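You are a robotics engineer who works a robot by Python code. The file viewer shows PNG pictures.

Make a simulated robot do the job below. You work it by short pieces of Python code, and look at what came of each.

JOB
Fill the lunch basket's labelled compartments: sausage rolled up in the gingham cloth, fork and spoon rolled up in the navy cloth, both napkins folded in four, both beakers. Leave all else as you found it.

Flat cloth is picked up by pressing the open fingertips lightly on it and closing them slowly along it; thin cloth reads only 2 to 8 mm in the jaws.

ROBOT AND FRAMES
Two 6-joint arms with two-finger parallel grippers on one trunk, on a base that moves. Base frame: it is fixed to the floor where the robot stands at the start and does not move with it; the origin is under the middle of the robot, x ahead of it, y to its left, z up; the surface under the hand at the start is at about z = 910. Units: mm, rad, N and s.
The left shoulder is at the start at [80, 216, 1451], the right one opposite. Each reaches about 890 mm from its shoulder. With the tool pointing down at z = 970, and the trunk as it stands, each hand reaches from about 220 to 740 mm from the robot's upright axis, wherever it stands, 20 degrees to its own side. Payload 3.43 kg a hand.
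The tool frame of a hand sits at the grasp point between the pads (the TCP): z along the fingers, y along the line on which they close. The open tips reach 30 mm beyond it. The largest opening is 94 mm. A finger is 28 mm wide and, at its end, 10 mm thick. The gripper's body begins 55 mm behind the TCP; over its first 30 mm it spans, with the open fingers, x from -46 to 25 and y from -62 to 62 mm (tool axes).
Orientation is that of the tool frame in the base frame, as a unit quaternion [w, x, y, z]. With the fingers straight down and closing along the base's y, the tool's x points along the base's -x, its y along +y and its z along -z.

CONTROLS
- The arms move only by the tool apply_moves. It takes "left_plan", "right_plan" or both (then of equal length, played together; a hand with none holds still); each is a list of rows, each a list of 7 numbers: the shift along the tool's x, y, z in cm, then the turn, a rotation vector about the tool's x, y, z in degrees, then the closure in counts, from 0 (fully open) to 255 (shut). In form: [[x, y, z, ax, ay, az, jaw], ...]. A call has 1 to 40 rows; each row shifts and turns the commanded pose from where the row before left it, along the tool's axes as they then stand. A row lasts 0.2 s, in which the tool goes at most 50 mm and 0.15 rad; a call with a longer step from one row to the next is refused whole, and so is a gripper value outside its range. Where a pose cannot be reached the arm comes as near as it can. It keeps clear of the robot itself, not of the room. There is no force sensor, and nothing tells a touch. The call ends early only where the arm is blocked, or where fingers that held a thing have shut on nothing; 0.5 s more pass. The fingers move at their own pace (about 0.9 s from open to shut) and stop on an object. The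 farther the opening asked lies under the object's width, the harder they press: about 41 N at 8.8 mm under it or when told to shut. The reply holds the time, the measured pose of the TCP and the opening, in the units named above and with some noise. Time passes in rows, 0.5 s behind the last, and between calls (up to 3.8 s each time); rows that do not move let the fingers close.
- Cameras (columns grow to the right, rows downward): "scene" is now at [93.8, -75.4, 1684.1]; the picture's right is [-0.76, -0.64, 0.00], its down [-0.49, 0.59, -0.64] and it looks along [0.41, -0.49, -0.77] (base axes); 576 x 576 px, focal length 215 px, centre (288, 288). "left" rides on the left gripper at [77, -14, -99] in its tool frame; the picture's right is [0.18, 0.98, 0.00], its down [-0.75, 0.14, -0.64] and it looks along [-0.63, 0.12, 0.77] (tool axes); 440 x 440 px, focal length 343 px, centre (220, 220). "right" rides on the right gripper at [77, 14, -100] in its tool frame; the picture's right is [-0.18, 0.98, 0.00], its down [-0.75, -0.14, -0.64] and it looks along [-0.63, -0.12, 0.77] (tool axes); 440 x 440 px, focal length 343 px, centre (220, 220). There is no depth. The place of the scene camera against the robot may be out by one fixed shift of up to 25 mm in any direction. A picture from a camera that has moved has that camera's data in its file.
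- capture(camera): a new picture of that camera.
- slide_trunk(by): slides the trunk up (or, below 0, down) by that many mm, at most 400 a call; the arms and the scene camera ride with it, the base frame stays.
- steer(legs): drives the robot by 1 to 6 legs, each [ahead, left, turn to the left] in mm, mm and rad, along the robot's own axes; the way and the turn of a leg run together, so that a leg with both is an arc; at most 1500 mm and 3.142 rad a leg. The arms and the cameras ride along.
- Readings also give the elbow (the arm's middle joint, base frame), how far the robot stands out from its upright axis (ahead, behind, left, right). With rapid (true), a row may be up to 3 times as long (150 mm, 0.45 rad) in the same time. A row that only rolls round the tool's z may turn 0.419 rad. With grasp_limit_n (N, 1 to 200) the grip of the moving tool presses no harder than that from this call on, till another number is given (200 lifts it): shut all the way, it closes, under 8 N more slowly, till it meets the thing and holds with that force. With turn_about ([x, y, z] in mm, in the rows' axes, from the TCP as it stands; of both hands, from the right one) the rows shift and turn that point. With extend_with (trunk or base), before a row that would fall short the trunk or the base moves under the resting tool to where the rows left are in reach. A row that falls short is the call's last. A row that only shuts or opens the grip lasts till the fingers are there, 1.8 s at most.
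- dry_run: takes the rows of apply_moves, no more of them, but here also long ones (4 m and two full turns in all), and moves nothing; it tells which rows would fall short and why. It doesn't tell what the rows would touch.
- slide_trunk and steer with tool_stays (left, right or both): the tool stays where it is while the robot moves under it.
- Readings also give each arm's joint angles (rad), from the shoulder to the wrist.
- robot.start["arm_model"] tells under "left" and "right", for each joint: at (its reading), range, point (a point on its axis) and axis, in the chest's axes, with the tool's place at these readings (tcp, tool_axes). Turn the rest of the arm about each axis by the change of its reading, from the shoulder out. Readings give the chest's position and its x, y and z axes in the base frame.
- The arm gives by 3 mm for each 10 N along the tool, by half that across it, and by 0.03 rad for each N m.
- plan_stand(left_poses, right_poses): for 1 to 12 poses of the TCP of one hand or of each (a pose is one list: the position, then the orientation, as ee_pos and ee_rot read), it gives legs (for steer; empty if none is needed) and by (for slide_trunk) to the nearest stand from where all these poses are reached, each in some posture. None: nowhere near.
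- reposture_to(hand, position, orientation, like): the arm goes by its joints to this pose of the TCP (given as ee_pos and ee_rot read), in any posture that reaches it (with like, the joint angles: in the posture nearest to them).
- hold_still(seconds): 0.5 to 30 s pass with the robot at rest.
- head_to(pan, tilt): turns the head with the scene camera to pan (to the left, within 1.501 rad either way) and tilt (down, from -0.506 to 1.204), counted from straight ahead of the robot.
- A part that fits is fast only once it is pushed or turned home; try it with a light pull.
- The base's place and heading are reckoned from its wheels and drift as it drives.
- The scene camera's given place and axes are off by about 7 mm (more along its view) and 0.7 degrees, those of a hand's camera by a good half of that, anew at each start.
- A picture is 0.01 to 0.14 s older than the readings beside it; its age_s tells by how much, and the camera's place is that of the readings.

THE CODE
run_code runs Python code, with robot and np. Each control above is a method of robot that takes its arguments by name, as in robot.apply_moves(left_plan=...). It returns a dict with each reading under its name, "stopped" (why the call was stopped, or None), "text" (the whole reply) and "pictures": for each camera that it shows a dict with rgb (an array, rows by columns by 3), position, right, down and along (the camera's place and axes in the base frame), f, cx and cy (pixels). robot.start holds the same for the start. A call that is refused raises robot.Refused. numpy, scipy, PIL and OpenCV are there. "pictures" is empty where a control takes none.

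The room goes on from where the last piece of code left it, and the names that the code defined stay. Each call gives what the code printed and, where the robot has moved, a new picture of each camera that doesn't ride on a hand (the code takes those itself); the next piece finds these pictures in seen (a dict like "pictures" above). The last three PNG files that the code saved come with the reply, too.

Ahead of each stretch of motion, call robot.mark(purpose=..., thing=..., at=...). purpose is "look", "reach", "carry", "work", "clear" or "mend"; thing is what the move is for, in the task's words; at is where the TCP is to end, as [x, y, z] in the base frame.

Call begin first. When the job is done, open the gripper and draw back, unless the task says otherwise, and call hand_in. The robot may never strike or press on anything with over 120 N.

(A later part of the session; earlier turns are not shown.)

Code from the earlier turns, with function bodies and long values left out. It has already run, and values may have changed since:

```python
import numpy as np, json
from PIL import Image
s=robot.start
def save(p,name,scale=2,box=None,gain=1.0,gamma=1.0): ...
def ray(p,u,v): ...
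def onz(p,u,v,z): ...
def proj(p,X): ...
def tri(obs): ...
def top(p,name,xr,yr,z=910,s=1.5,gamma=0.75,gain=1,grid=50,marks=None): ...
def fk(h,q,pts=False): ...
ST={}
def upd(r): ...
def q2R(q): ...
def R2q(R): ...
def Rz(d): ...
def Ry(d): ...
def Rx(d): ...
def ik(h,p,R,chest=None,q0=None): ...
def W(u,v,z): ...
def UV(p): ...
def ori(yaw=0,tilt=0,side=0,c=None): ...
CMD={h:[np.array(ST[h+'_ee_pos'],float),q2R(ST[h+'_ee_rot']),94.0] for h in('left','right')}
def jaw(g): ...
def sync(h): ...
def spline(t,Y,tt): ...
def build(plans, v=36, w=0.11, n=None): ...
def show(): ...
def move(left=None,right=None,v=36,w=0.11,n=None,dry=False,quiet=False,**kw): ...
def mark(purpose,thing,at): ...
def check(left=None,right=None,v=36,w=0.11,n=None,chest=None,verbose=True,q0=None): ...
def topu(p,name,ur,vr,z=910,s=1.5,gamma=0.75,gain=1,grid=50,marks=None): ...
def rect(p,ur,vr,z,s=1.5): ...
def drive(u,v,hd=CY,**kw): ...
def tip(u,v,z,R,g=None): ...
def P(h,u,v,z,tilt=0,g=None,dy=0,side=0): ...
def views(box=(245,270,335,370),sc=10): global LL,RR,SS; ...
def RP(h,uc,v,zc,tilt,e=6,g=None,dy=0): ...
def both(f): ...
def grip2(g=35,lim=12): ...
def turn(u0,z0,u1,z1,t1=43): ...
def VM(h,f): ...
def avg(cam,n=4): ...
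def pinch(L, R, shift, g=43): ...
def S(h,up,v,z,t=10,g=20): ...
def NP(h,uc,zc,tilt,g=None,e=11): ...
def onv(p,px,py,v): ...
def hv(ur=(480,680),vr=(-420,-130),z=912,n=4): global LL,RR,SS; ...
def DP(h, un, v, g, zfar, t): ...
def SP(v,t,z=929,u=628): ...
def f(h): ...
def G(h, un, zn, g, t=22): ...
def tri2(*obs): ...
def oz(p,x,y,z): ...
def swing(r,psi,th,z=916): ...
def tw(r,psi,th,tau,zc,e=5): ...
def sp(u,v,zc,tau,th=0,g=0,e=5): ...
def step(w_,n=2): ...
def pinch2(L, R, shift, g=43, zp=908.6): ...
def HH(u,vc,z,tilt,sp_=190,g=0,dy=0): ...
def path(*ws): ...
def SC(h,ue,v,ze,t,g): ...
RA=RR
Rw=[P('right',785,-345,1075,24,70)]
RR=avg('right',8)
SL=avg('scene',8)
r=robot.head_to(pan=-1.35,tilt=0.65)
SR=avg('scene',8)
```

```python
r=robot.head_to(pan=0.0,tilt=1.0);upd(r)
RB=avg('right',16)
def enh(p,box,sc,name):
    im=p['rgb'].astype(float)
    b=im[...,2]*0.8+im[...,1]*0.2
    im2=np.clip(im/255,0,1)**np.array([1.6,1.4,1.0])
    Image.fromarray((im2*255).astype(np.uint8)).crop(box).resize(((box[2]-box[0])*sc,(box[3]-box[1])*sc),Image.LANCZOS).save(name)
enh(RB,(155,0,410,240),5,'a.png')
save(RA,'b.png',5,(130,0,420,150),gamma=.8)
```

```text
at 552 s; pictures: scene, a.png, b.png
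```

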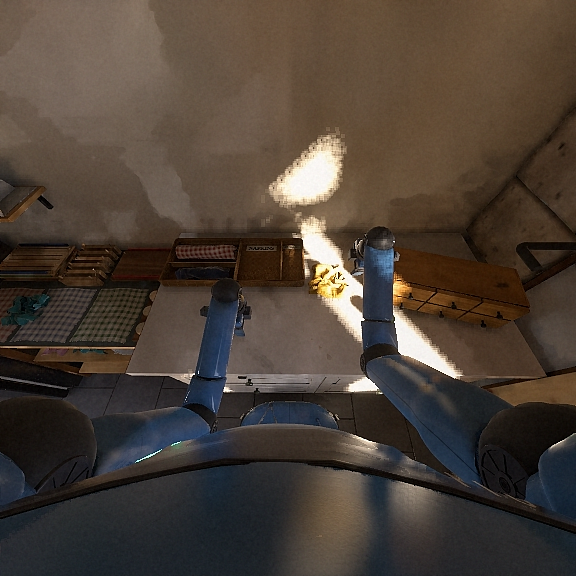

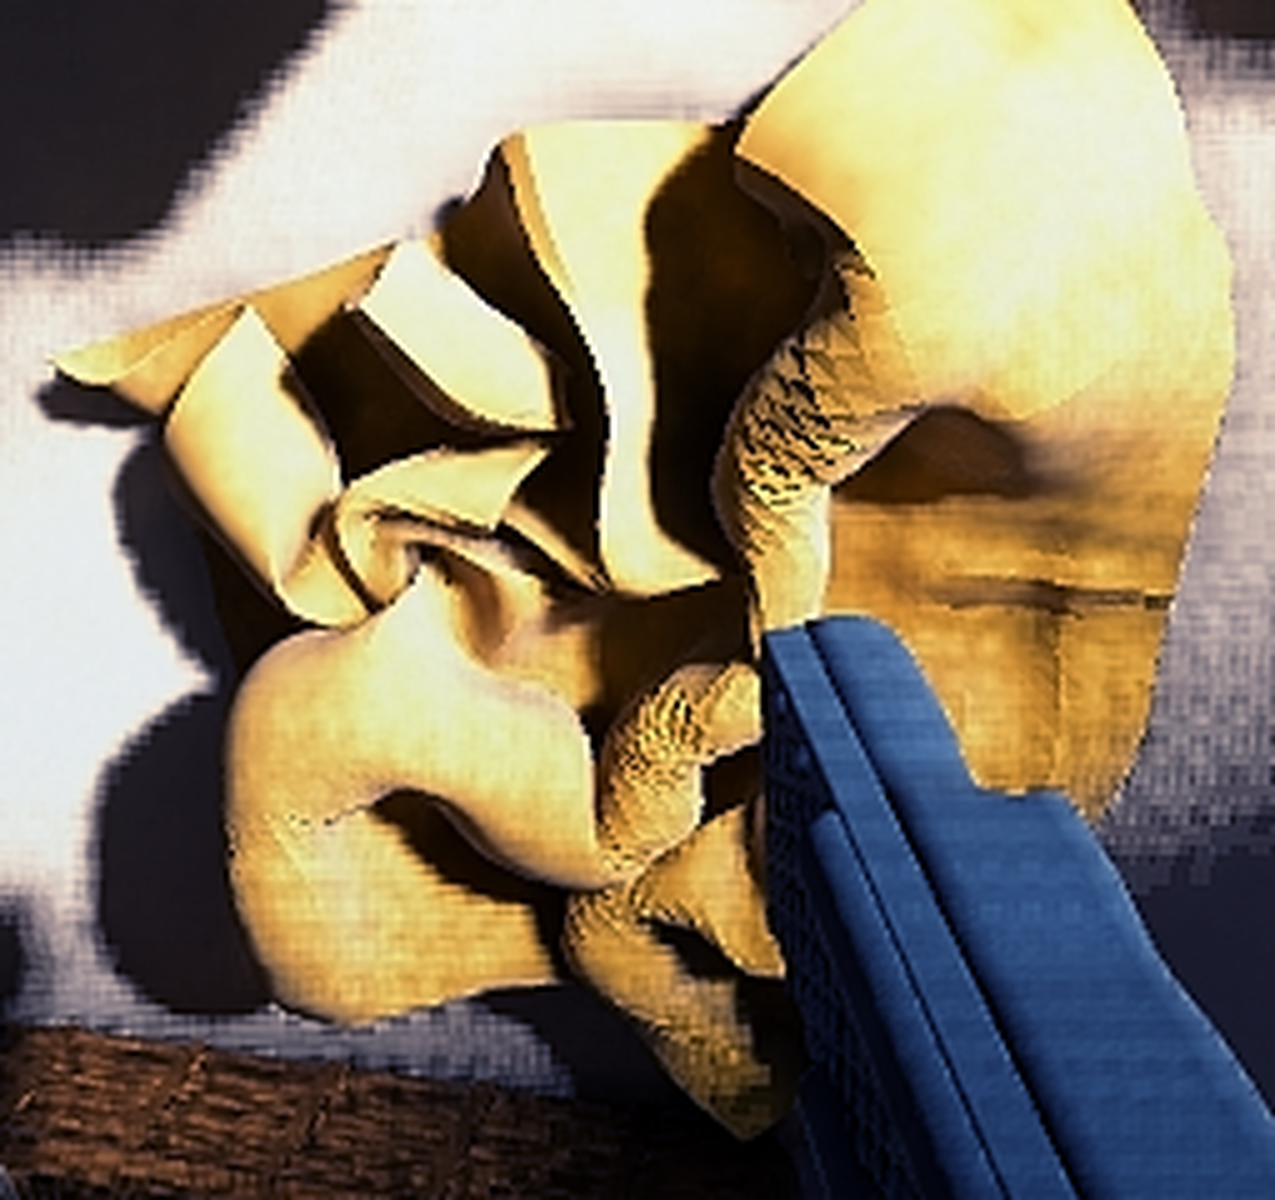

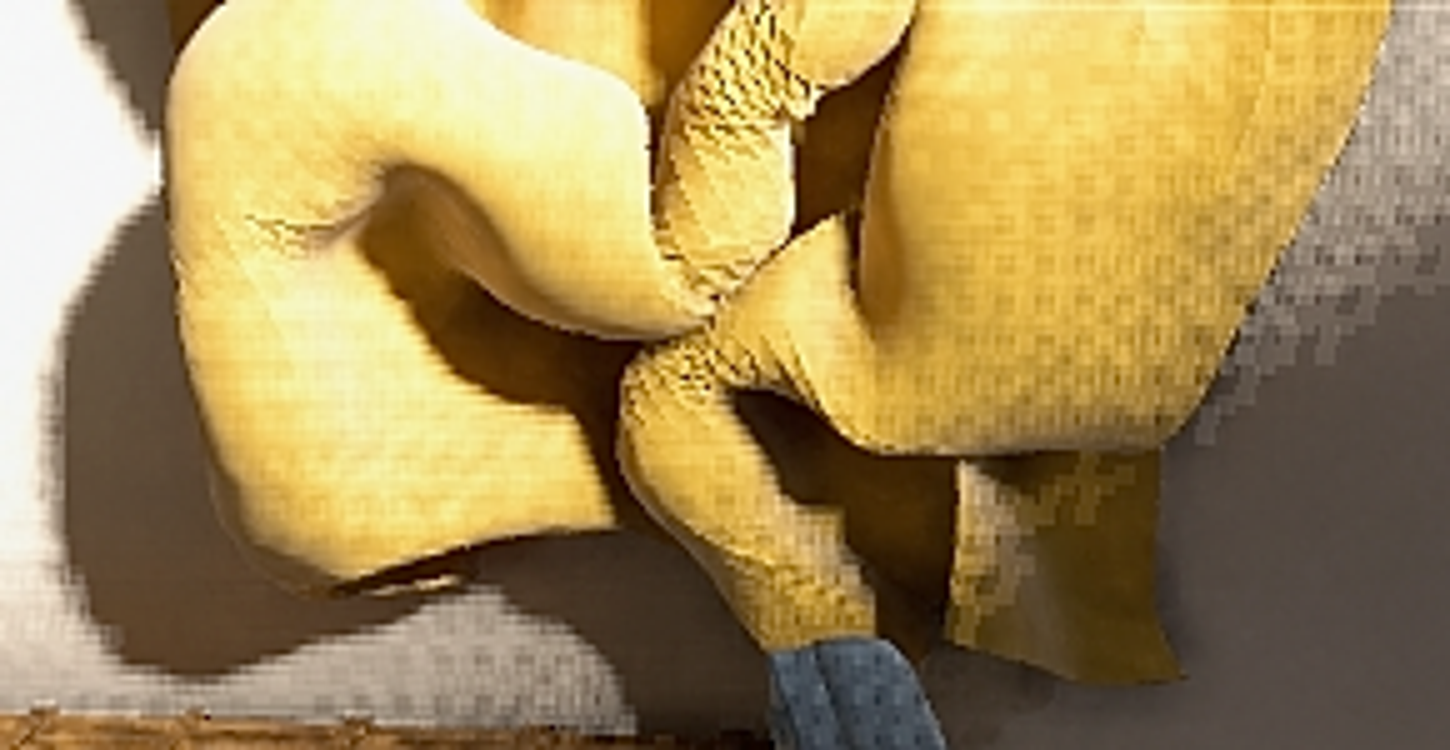

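```python
SS=avg('scene',16)
topu(SS,'a.png',(380,1120),(-1150,150),z=910,s=1.3,gamma=.6,gain=1.0,grid=100)
p0=s['pictures']['scene']
topu(p0,'b.png',(380,1120),(-1000,520),z=910,s=1.15,gamma=.65,gain=1.0,grid=100)
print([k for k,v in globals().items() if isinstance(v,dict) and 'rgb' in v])
print(s['text'][:1500])
```

```text
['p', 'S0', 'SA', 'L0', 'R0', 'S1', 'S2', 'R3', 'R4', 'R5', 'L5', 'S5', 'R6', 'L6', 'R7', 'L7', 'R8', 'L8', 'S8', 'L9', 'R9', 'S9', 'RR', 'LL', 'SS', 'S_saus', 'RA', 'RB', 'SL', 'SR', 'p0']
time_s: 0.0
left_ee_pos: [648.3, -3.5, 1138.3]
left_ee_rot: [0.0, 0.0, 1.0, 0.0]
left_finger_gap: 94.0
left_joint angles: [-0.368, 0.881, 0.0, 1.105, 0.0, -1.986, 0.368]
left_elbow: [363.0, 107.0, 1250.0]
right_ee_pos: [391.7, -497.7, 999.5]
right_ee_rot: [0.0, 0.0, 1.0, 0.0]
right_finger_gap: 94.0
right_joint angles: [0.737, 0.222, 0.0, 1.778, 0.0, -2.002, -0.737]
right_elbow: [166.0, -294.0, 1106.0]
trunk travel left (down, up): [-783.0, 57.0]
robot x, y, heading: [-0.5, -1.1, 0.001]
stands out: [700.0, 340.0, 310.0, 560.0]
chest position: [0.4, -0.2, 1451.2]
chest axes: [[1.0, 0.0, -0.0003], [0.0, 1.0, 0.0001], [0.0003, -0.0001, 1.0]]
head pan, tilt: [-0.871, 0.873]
at 552 s; pictures: a.png, b.png
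```

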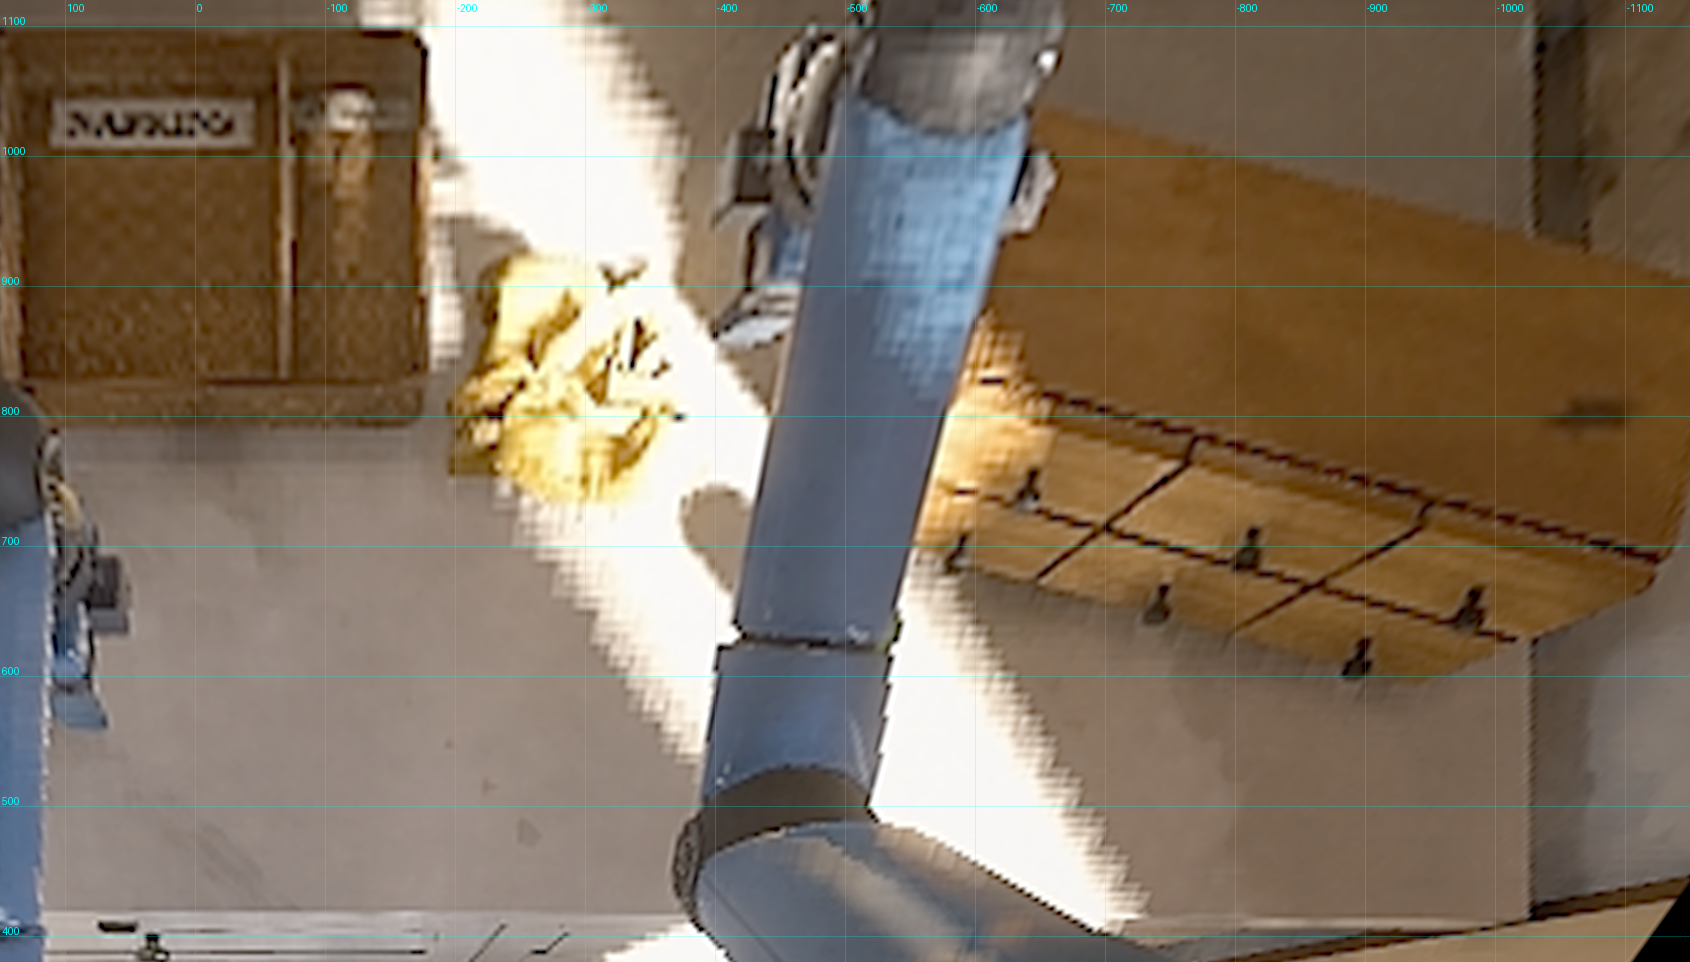

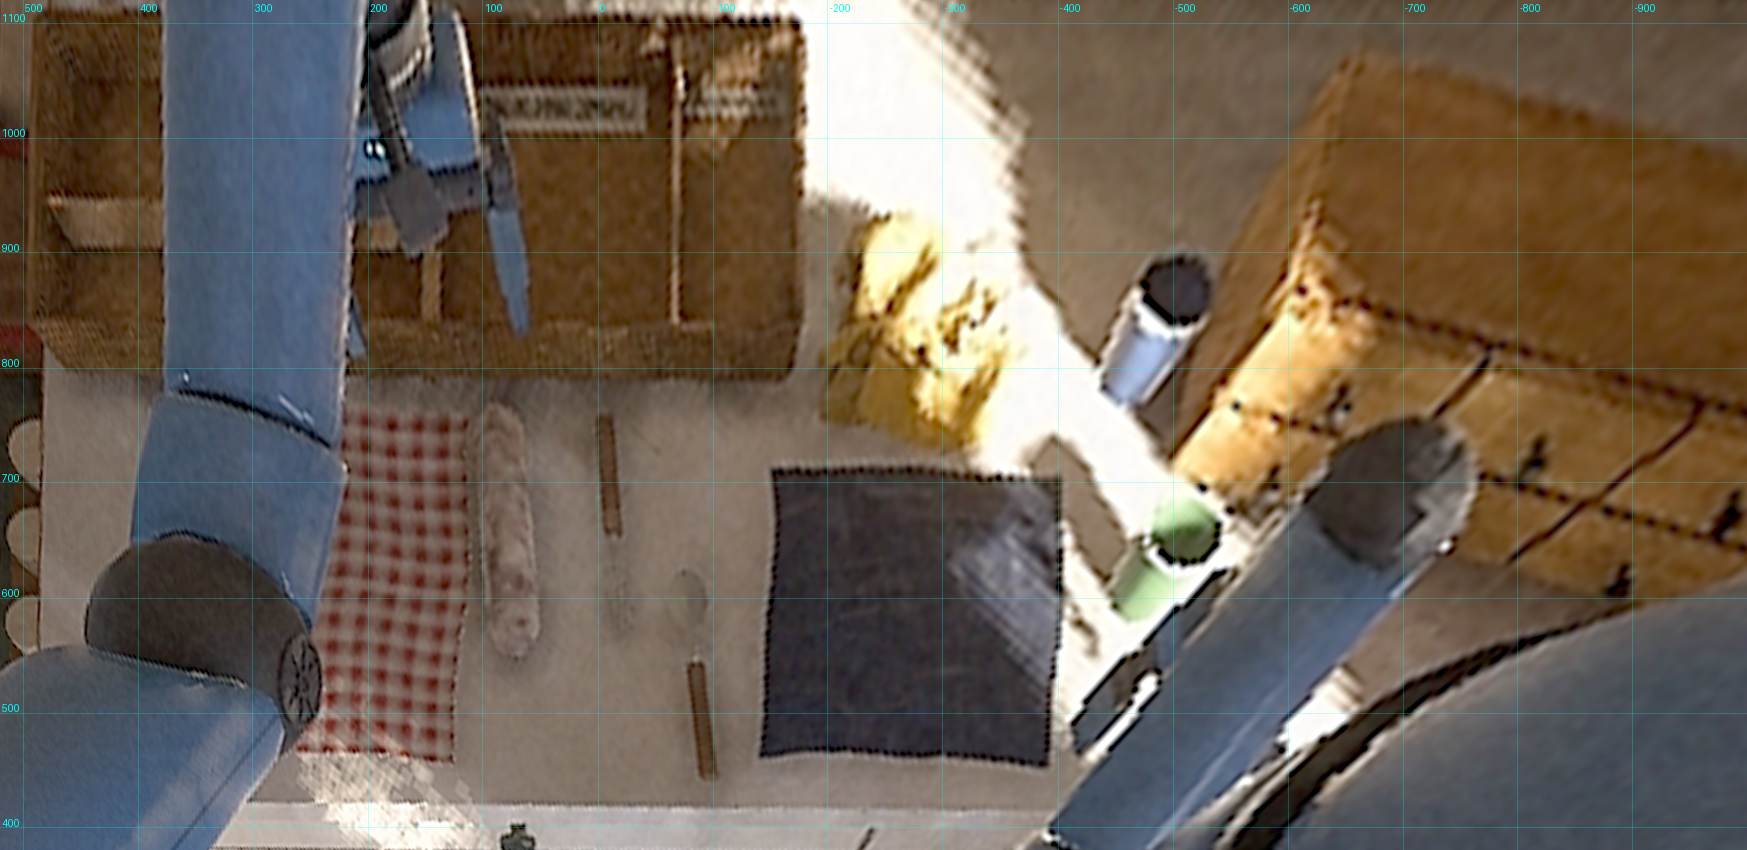

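```python
import inspect
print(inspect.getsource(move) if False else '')
S0=avg('scene',4); R0=avg('right',4); L0=avg('left',3)
save(S0,'a.png',2)
save(R0,'b.png',2)
topu(S0,'c.png',(400,1100),(-700,500),910,1.0)
show()
```

```text
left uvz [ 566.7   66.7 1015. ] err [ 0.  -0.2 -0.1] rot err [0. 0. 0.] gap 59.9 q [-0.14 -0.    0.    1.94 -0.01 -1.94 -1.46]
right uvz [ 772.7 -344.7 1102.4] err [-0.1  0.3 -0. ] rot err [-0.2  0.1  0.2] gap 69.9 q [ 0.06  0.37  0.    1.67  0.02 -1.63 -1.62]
at 552 s; pictures: a.png, b.png, c.png
```

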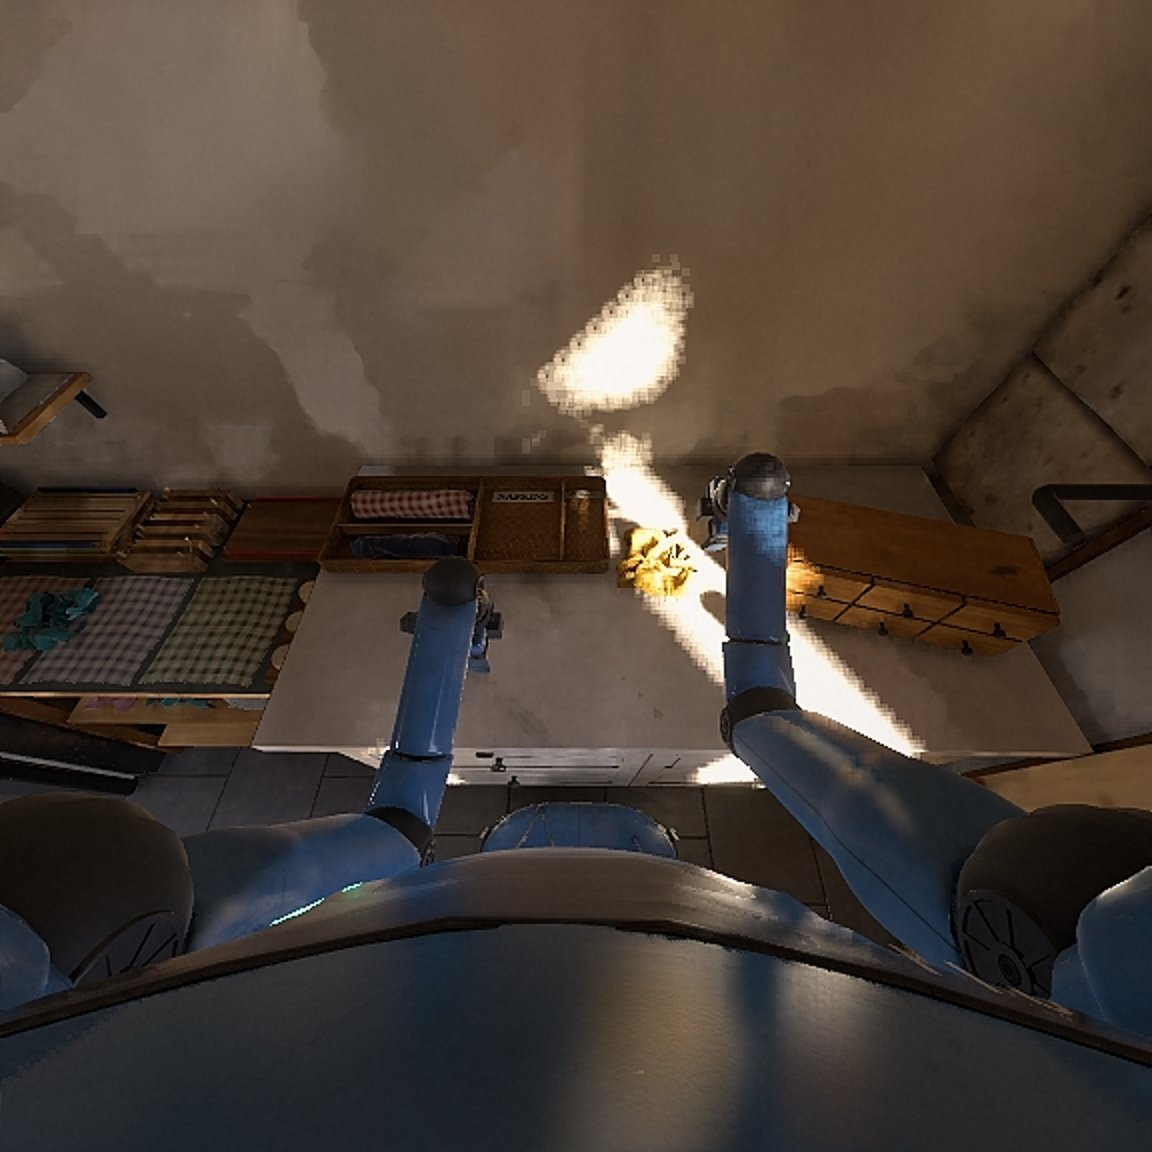

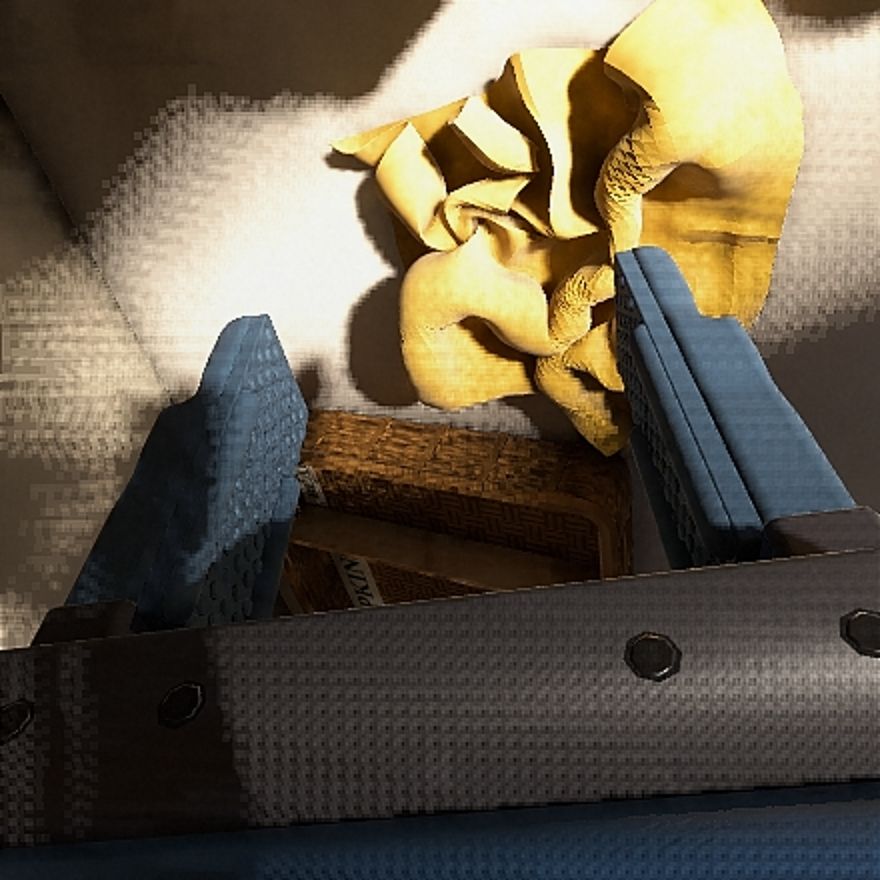

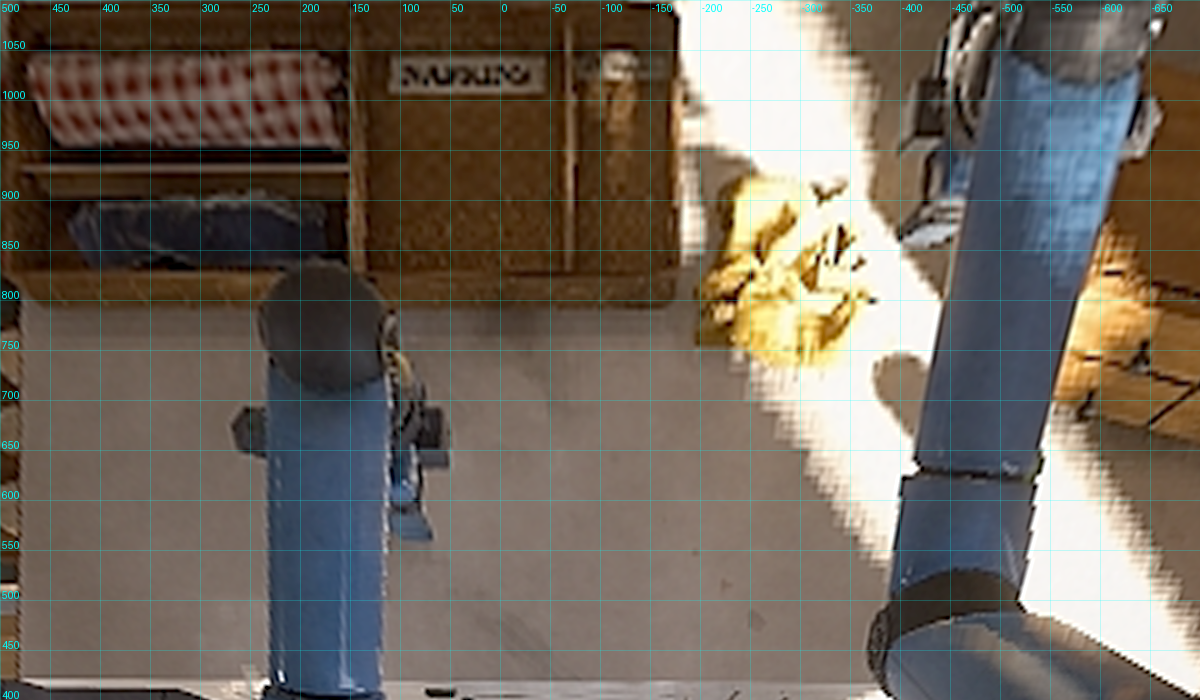

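```python
s0=robot.start['pictures']['scene']
save(s0,'a.png',2,gamma=0.7)
topu(s0,'b.png',(300,1150),(-1100,600),910,0.8,gamma=0.7)
save(RA,'c.png',2)
print(robot.start['text'][:3000])
```

```text
time_s: 0.0
left_ee_pos: [648.3, -3.5, 1138.3]
left_ee_rot: [0.0, 0.0, 1.0, 0.0]
left_finger_gap: 94.0
left_joint angles: [-0.368, 0.881, 0.0, 1.105, 0.0, -1.986, 0.368]
left_elbow: [363.0, 107.0, 1250.0]
right_ee_pos: [391.7, -497.7, 999.5]
right_ee_rot: [0.0, 0.0, 1.0, 0.0]
right_finger_gap: 94.0
right_joint angles: [0.737, 0.222, 0.0, 1.778, 0.0, -2.002, -0.737]
right_elbow: [166.0, -294.0, 1106.0]
trunk travel left (down, up): [-783.0, 57.0]
robot x, y, heading: [-0.5, -1.1, 0.001]
stands out: [700.0, 340.0, 310.0, 560.0]
chest position: [0.4, -0.2, 1451.2]
chest axes: [[1.0, 0.0, -0.0003], [0.0, 1.0, 0.0001], [0.0003, -0.0001, 1.0]]
head pan, tilt: [-0.871, 0.873]
at 552 s; pictures: a.png, b.png, c.png
```

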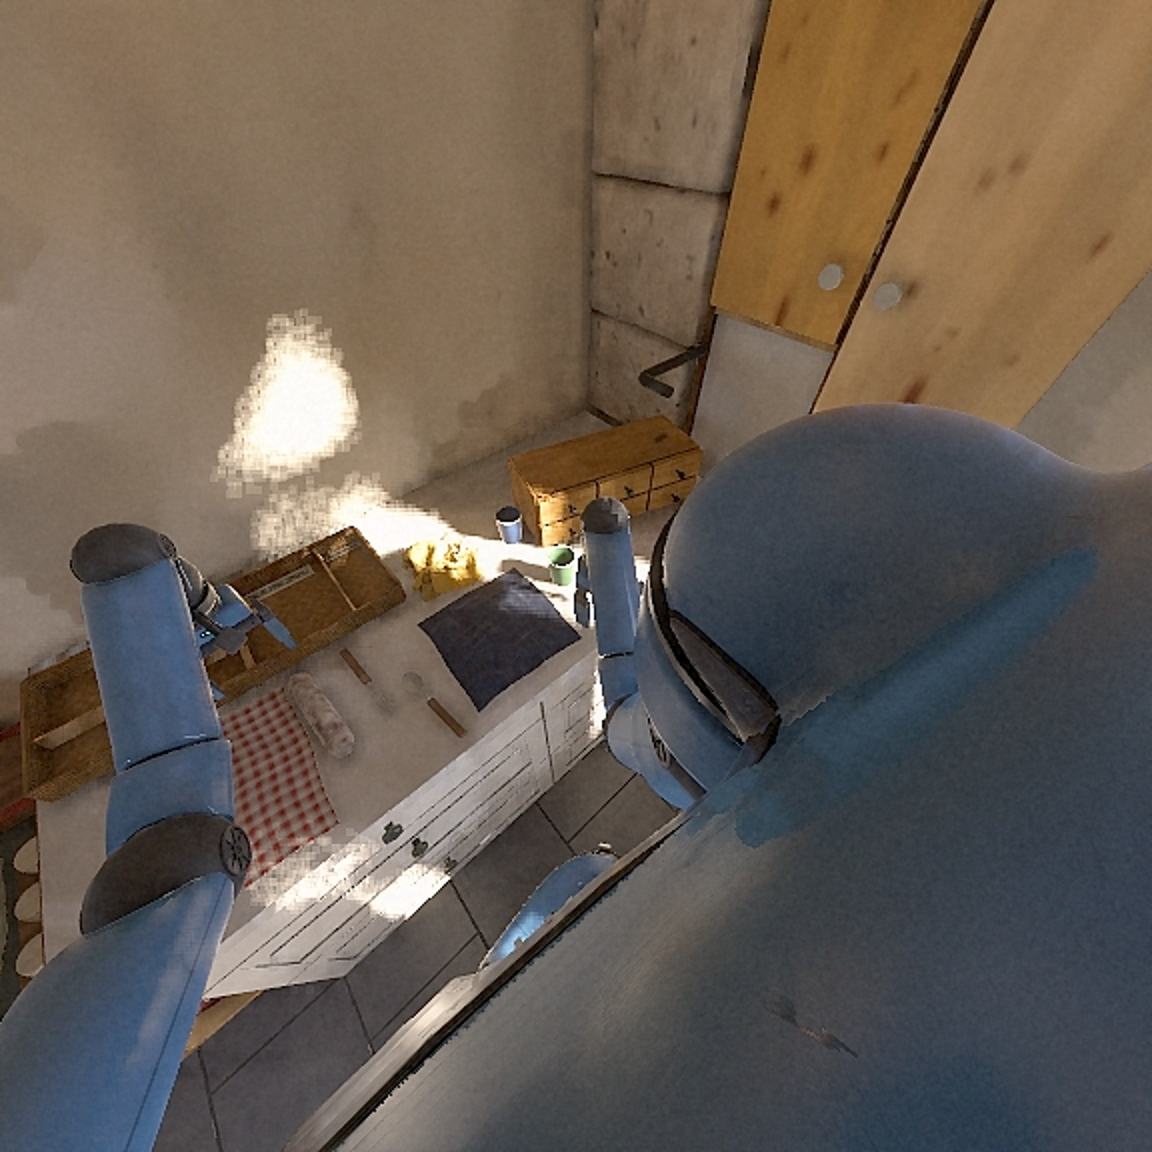

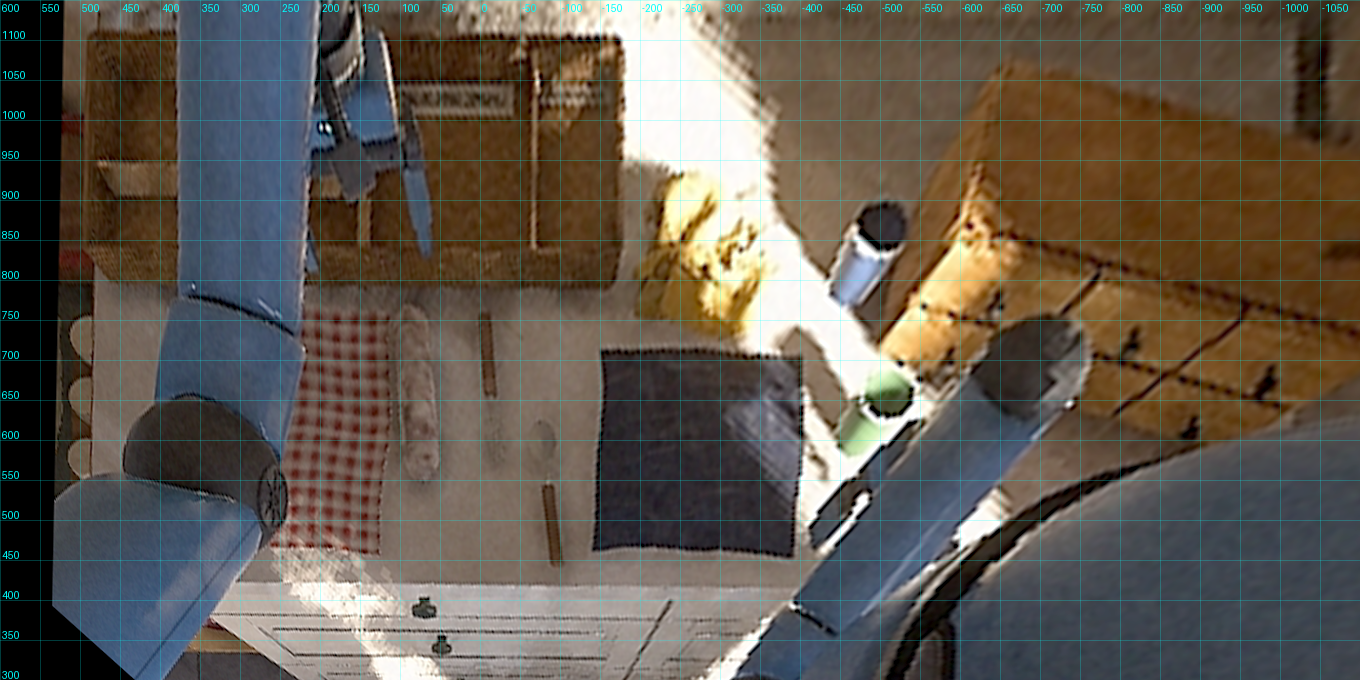

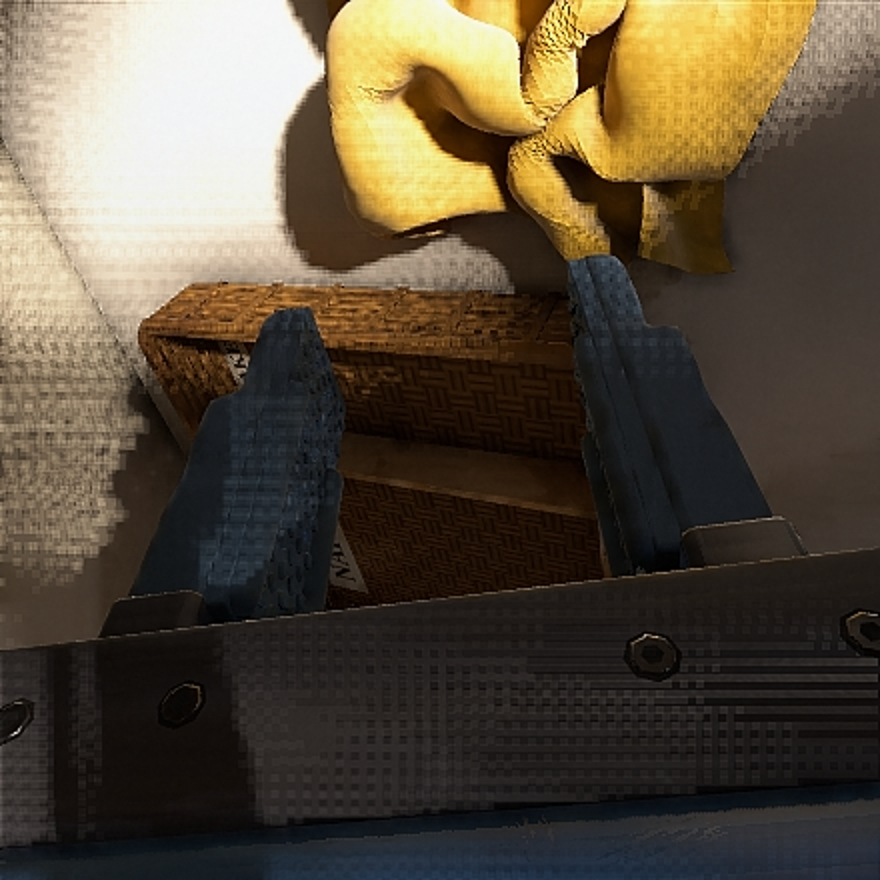

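```python
R0=avg('right',10)
save(R0,'a.png',4,box=(150,0,420,250),gamma=1.6)
save(RA,'b.png',4,box=(130,0,420,160),gamma=1.0)
print(R0['position'],UV(R0['position']),UV(RA['position']),UV(RB['position']))
```

```text
[ 654.3763796  -520.39780128 1188.53699599] [ 720.43340939 -424.26173571 1188.53699599] [ 727.53270641 -324.50506295 1179.80420313] [ 720.43340939 -424.26173571 1188.53699599]
at 552 s; pictures: a.png, b.png
```

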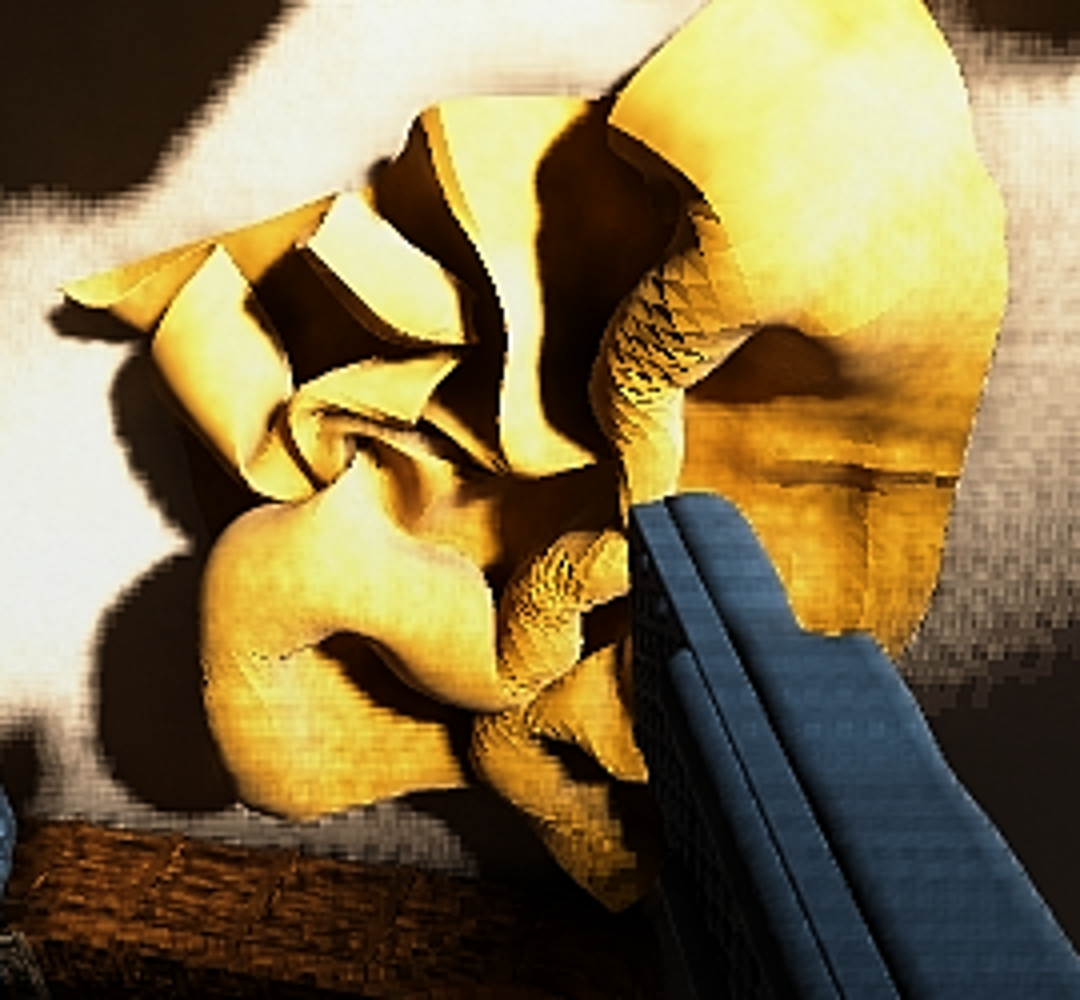

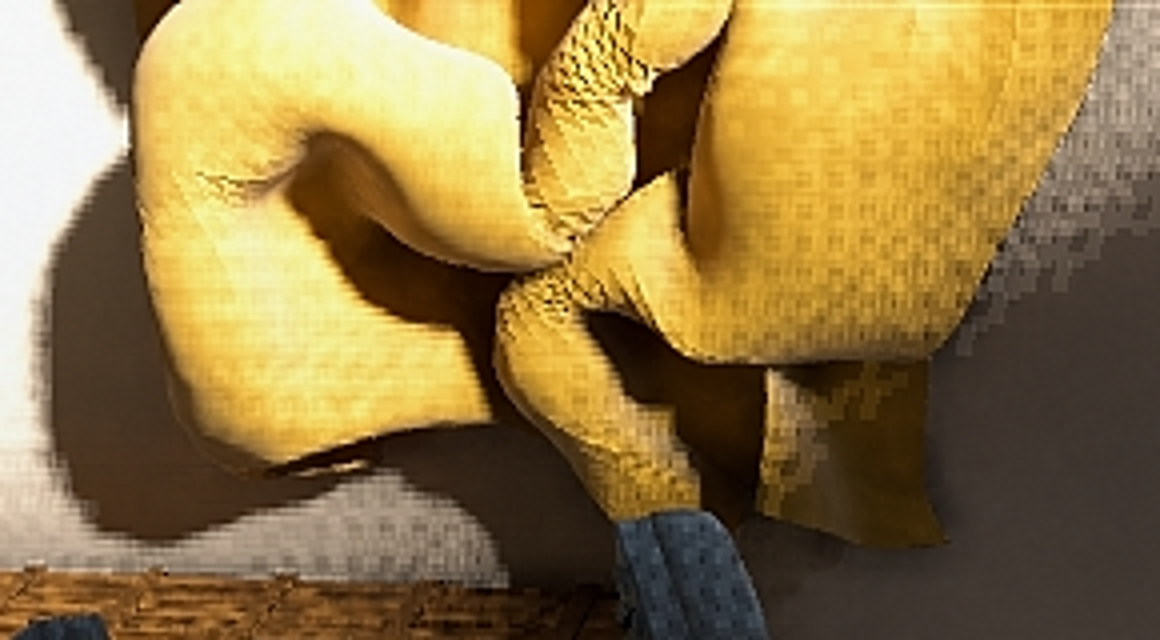

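```python
sync('right')
w=[P('right',760,-378,1020,10,60)]
check(None,w)
mark('reach','napkin (top corner of the heap)',w[-1][0])
move(None,w)
RC1=avg('right',6)
save(RC1,'a.png',2,gamma=1.4)
show()
```

```text
right 3 rows; bad [] [] qmin [ 0.06  0.37  0.    1.45  0.02 -1.71 -1.69] qmax [ 0.12  0.43  0.    1.67  0.02 -1.62 -1.62] maxstep 0.09 elbow zmin 1179
3 rows t= 553.5
left uvz [ 566.7   66.6 1015. ] err [ 0.  -0.3 -0.1] rot err [0. 0. 0.] gap 59.9 q [-0.14 -0.    0.    1.94 -0.01 -1.94 -1.46]
right uvz [ 754.5 -378.6 1049.3] err [-0.3 -0.6 -0.2] rot err [ 0.3 -0.2  0.1] gap 59.9 q [ 0.12  0.43  0.    1.46  0.03 -1.71 -1.69]
left uvz [ 566.7   66.6 1015. ] err [ 0.  -0.3 -0.1] rot err [0. 0. 0.] gap 59.9 q [-0.14 -0.    0.    1.94 -0.01 -1.94 -1.46]
right uvz [ 754.5 -378.6 1049.3] err [-0.3 -0.6 -0.2] rot err [ 0.3 -0.2  0.1] gap 59.9 q [ 0.12  0.43  0.    1.46  0.03 -1.71 -1.69]
at 553 s; pictures: scene, a.png
```

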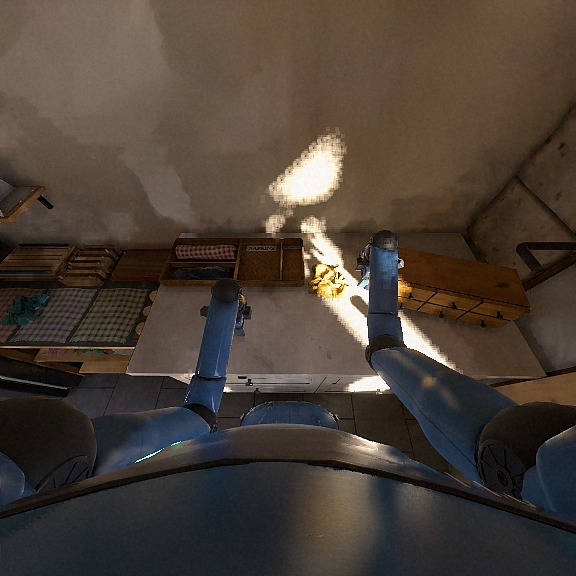

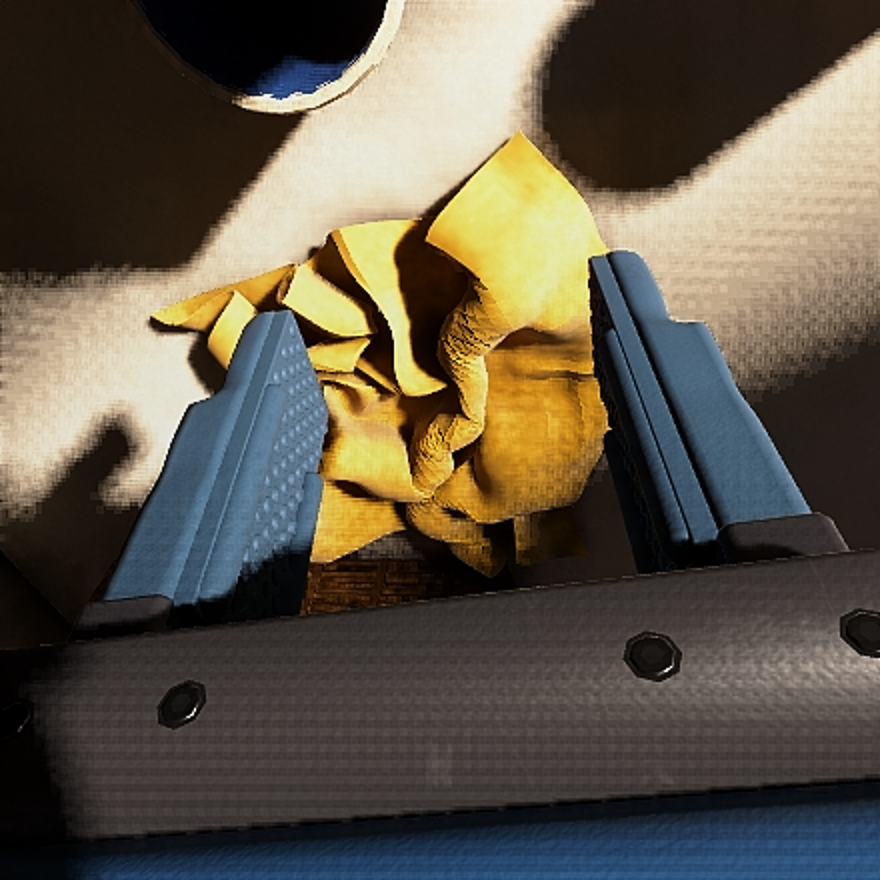

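```python
S1=avg('scene',8)
save(S1,'a.png',14,box=(300,255,360,305),gamma=1.5)
print('sharp',tri2((RC1,213.5,119),(R0,302.5,30.5)))
print('C4',tri2((RC1,75,160),(R0,165.5,73)))
print('ridge pt',tri2((RC1,166,114.5),(R0,257.5,27)))
for z in (910,925,940,955,970): print(z,oz(RC1,260,66,z), oz(RC1,304,124,z), oz(RC1,213.5,119,z))
print('beaker rim',[oz(RC1,x,y,984) for x,y in [(140,56),(72,8),(201,5),(110,48),(175,42)]])
```

```text
sharp (array([ 783.7, -364.1,  933.1]), array([0.2, 0.2]))
C4 (array([ 903.4, -341.1,  931.8]), array([0.5, 0.5]))
ridge pt (array([ 818.5, -367.7,  925.9]), array([0.7, 0.7]))
910 [ 752.2 -386.7  910. ] [ 725.4 -343.1  910. ] [ 790.4 -353.8  910. ]
925 [ 750.4 -391.3  925. ] [ 725.4 -350.4  925. ] [ 786.2 -360.5  925. ]
940 [ 748.6 -395.9  940. ] [ 725.3 -357.8  940. ] [ 782.  -367.2  940. ]
955 [ 746.8 -400.5  955. ] [ 725.2 -365.2  955. ] [ 777.7 -373.9  955. ]
970 [ 745.1 -405.1  970. ] [ 725.1 -372.6  970. ] [ 773.5 -380.6  970. ]
beaker rim [array([ 798.1, -421.2,  984. ]), array([ 822.4, -444.6,  984. ]), array([ 764.8, -436.6,  984. ]), array([ 811.5, -426.5,  984. ]), array([ 779.7, -424.6,  984. ])]
at 553 s; pictures: a.png
```

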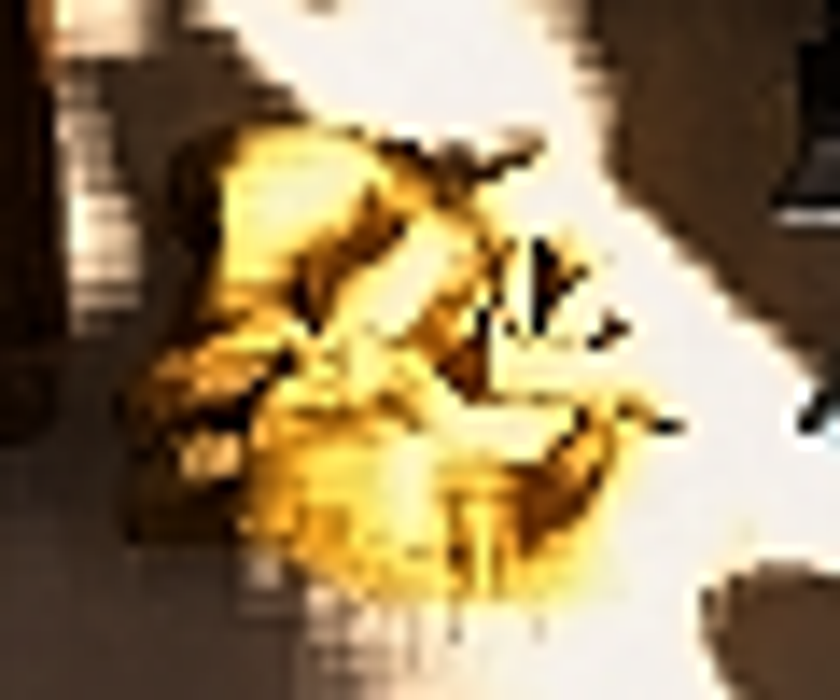

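```python
w=[P('right',759,-370,950,0,58),P('right',759,-370,918,0,58)]
check(None,w)
mark('reach','napkin (top corner of the heap)',P('right',759,-370,909.5,0,0)[0])
move(None,w,v=30)
RC2=avg('right',3)
save(RC2,'a.png',2,gamma=1.2)
e=ST['right_ee_pos']; print(UV(np.array(e)))
```

```text
right 3 rows; bad [] [] qmin [ 0.1   0.43  0.    0.93  0.   -1.71 -1.69] qmax [ 0.12  0.56  0.    1.45  0.02 -1.49 -1.67] maxstep 0.22 elbow zmin 1189
5 rows t= 554.9
left uvz [ 566.9   66.7 1014.9] err [ 0.2 -0.3 -0.2] rot err [0. 0. 0.] gap 59.9 q [-0.14 -0.    0.    1.94 -0.01 -1.94 -1.46]
right uvz [ 759.2 -369.9  947.5] err [ 0.2  0.1 -0.5] rot err [ 0.3 -0.3  0.1] gap 57.0 q [ 0.1   0.55  0.    0.94  0.01 -1.49 -1.67]
[ 759.17443219 -369.94360584  947.5       ]
at 555 s; pictures: scene, a.png
```

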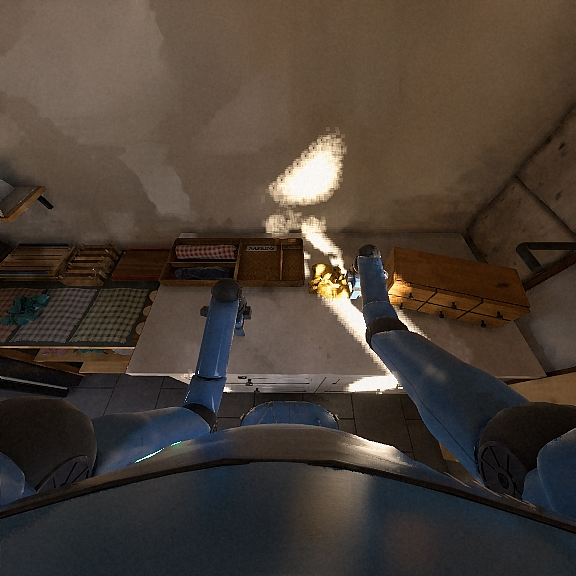

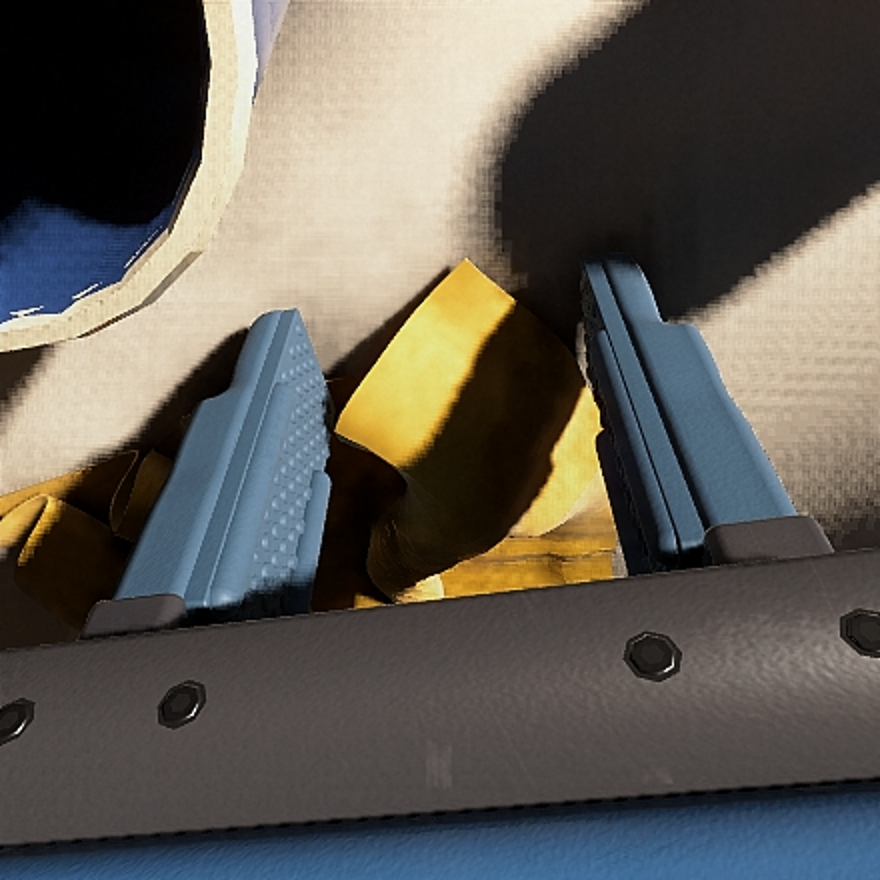

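```python
move(None,[P('right',759,-369,909.6,0,57)],n=1,quiet=True)
move(None,[P('right',759,-369,909.6,0,0)],n=6,grasp_limit_n=200)
RC3=avg('right',3)
save(RC3,'a.png',2,gamma=0.9)
```

```text
Traceback (most recent call last):
  File "code196", line 1, in <module>
    move(None,[P('right',759,-369,909.6,0,57)],n=1,quiet=True)
    ~~~~^^^^^^^^^^^^^^^^^^^^^^^^^^^^^^^^^^^^^^^^^^^^^^^^^^^^^^
  File "code6", line 60, in move
    o=build(plans,v,w,n)
  File "code6", line 39, in build
    ns=[max(1,int(np.ceil(b*sc-1e-6)),(n[k] or 0) if n else 0) for k,b in enumerate(base)]
                                       ~^^^
TypeError: 'int' object is not subscriptable
at 555 s; pictures: none, as the robot has not moved
```

```python
move(None,[P('right',759,-369,909.6,0,57),P('right',759,-369,909.6,0,0),P('right',759,-369,909.6,0,0)],n=[1,5,1],grasp_limit_n=200)
RC3=avg('right',3)
save(RC3,'a.png',2,gamma=0.9)
```

```text
7 rows t= 567.3
left uvz [ 566.4   66.8 1015.2] err [-0.3 -0.1  0.1] rot err [0. 0. 0.] gap 59.9 q [-0.14 -0.    0.    1.94 -0.01 -1.94 -1.46]
right uvz [ 759.4 -368.4  941.1] err [0.4 0.6 1.5] rot err [ 0.1 -0.1 -0.2] gap 5.5 q [ 0.09  0.56  0.    0.9   0.   -1.46 -1.66]
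at 567 s; pictures: scene, a.png
```

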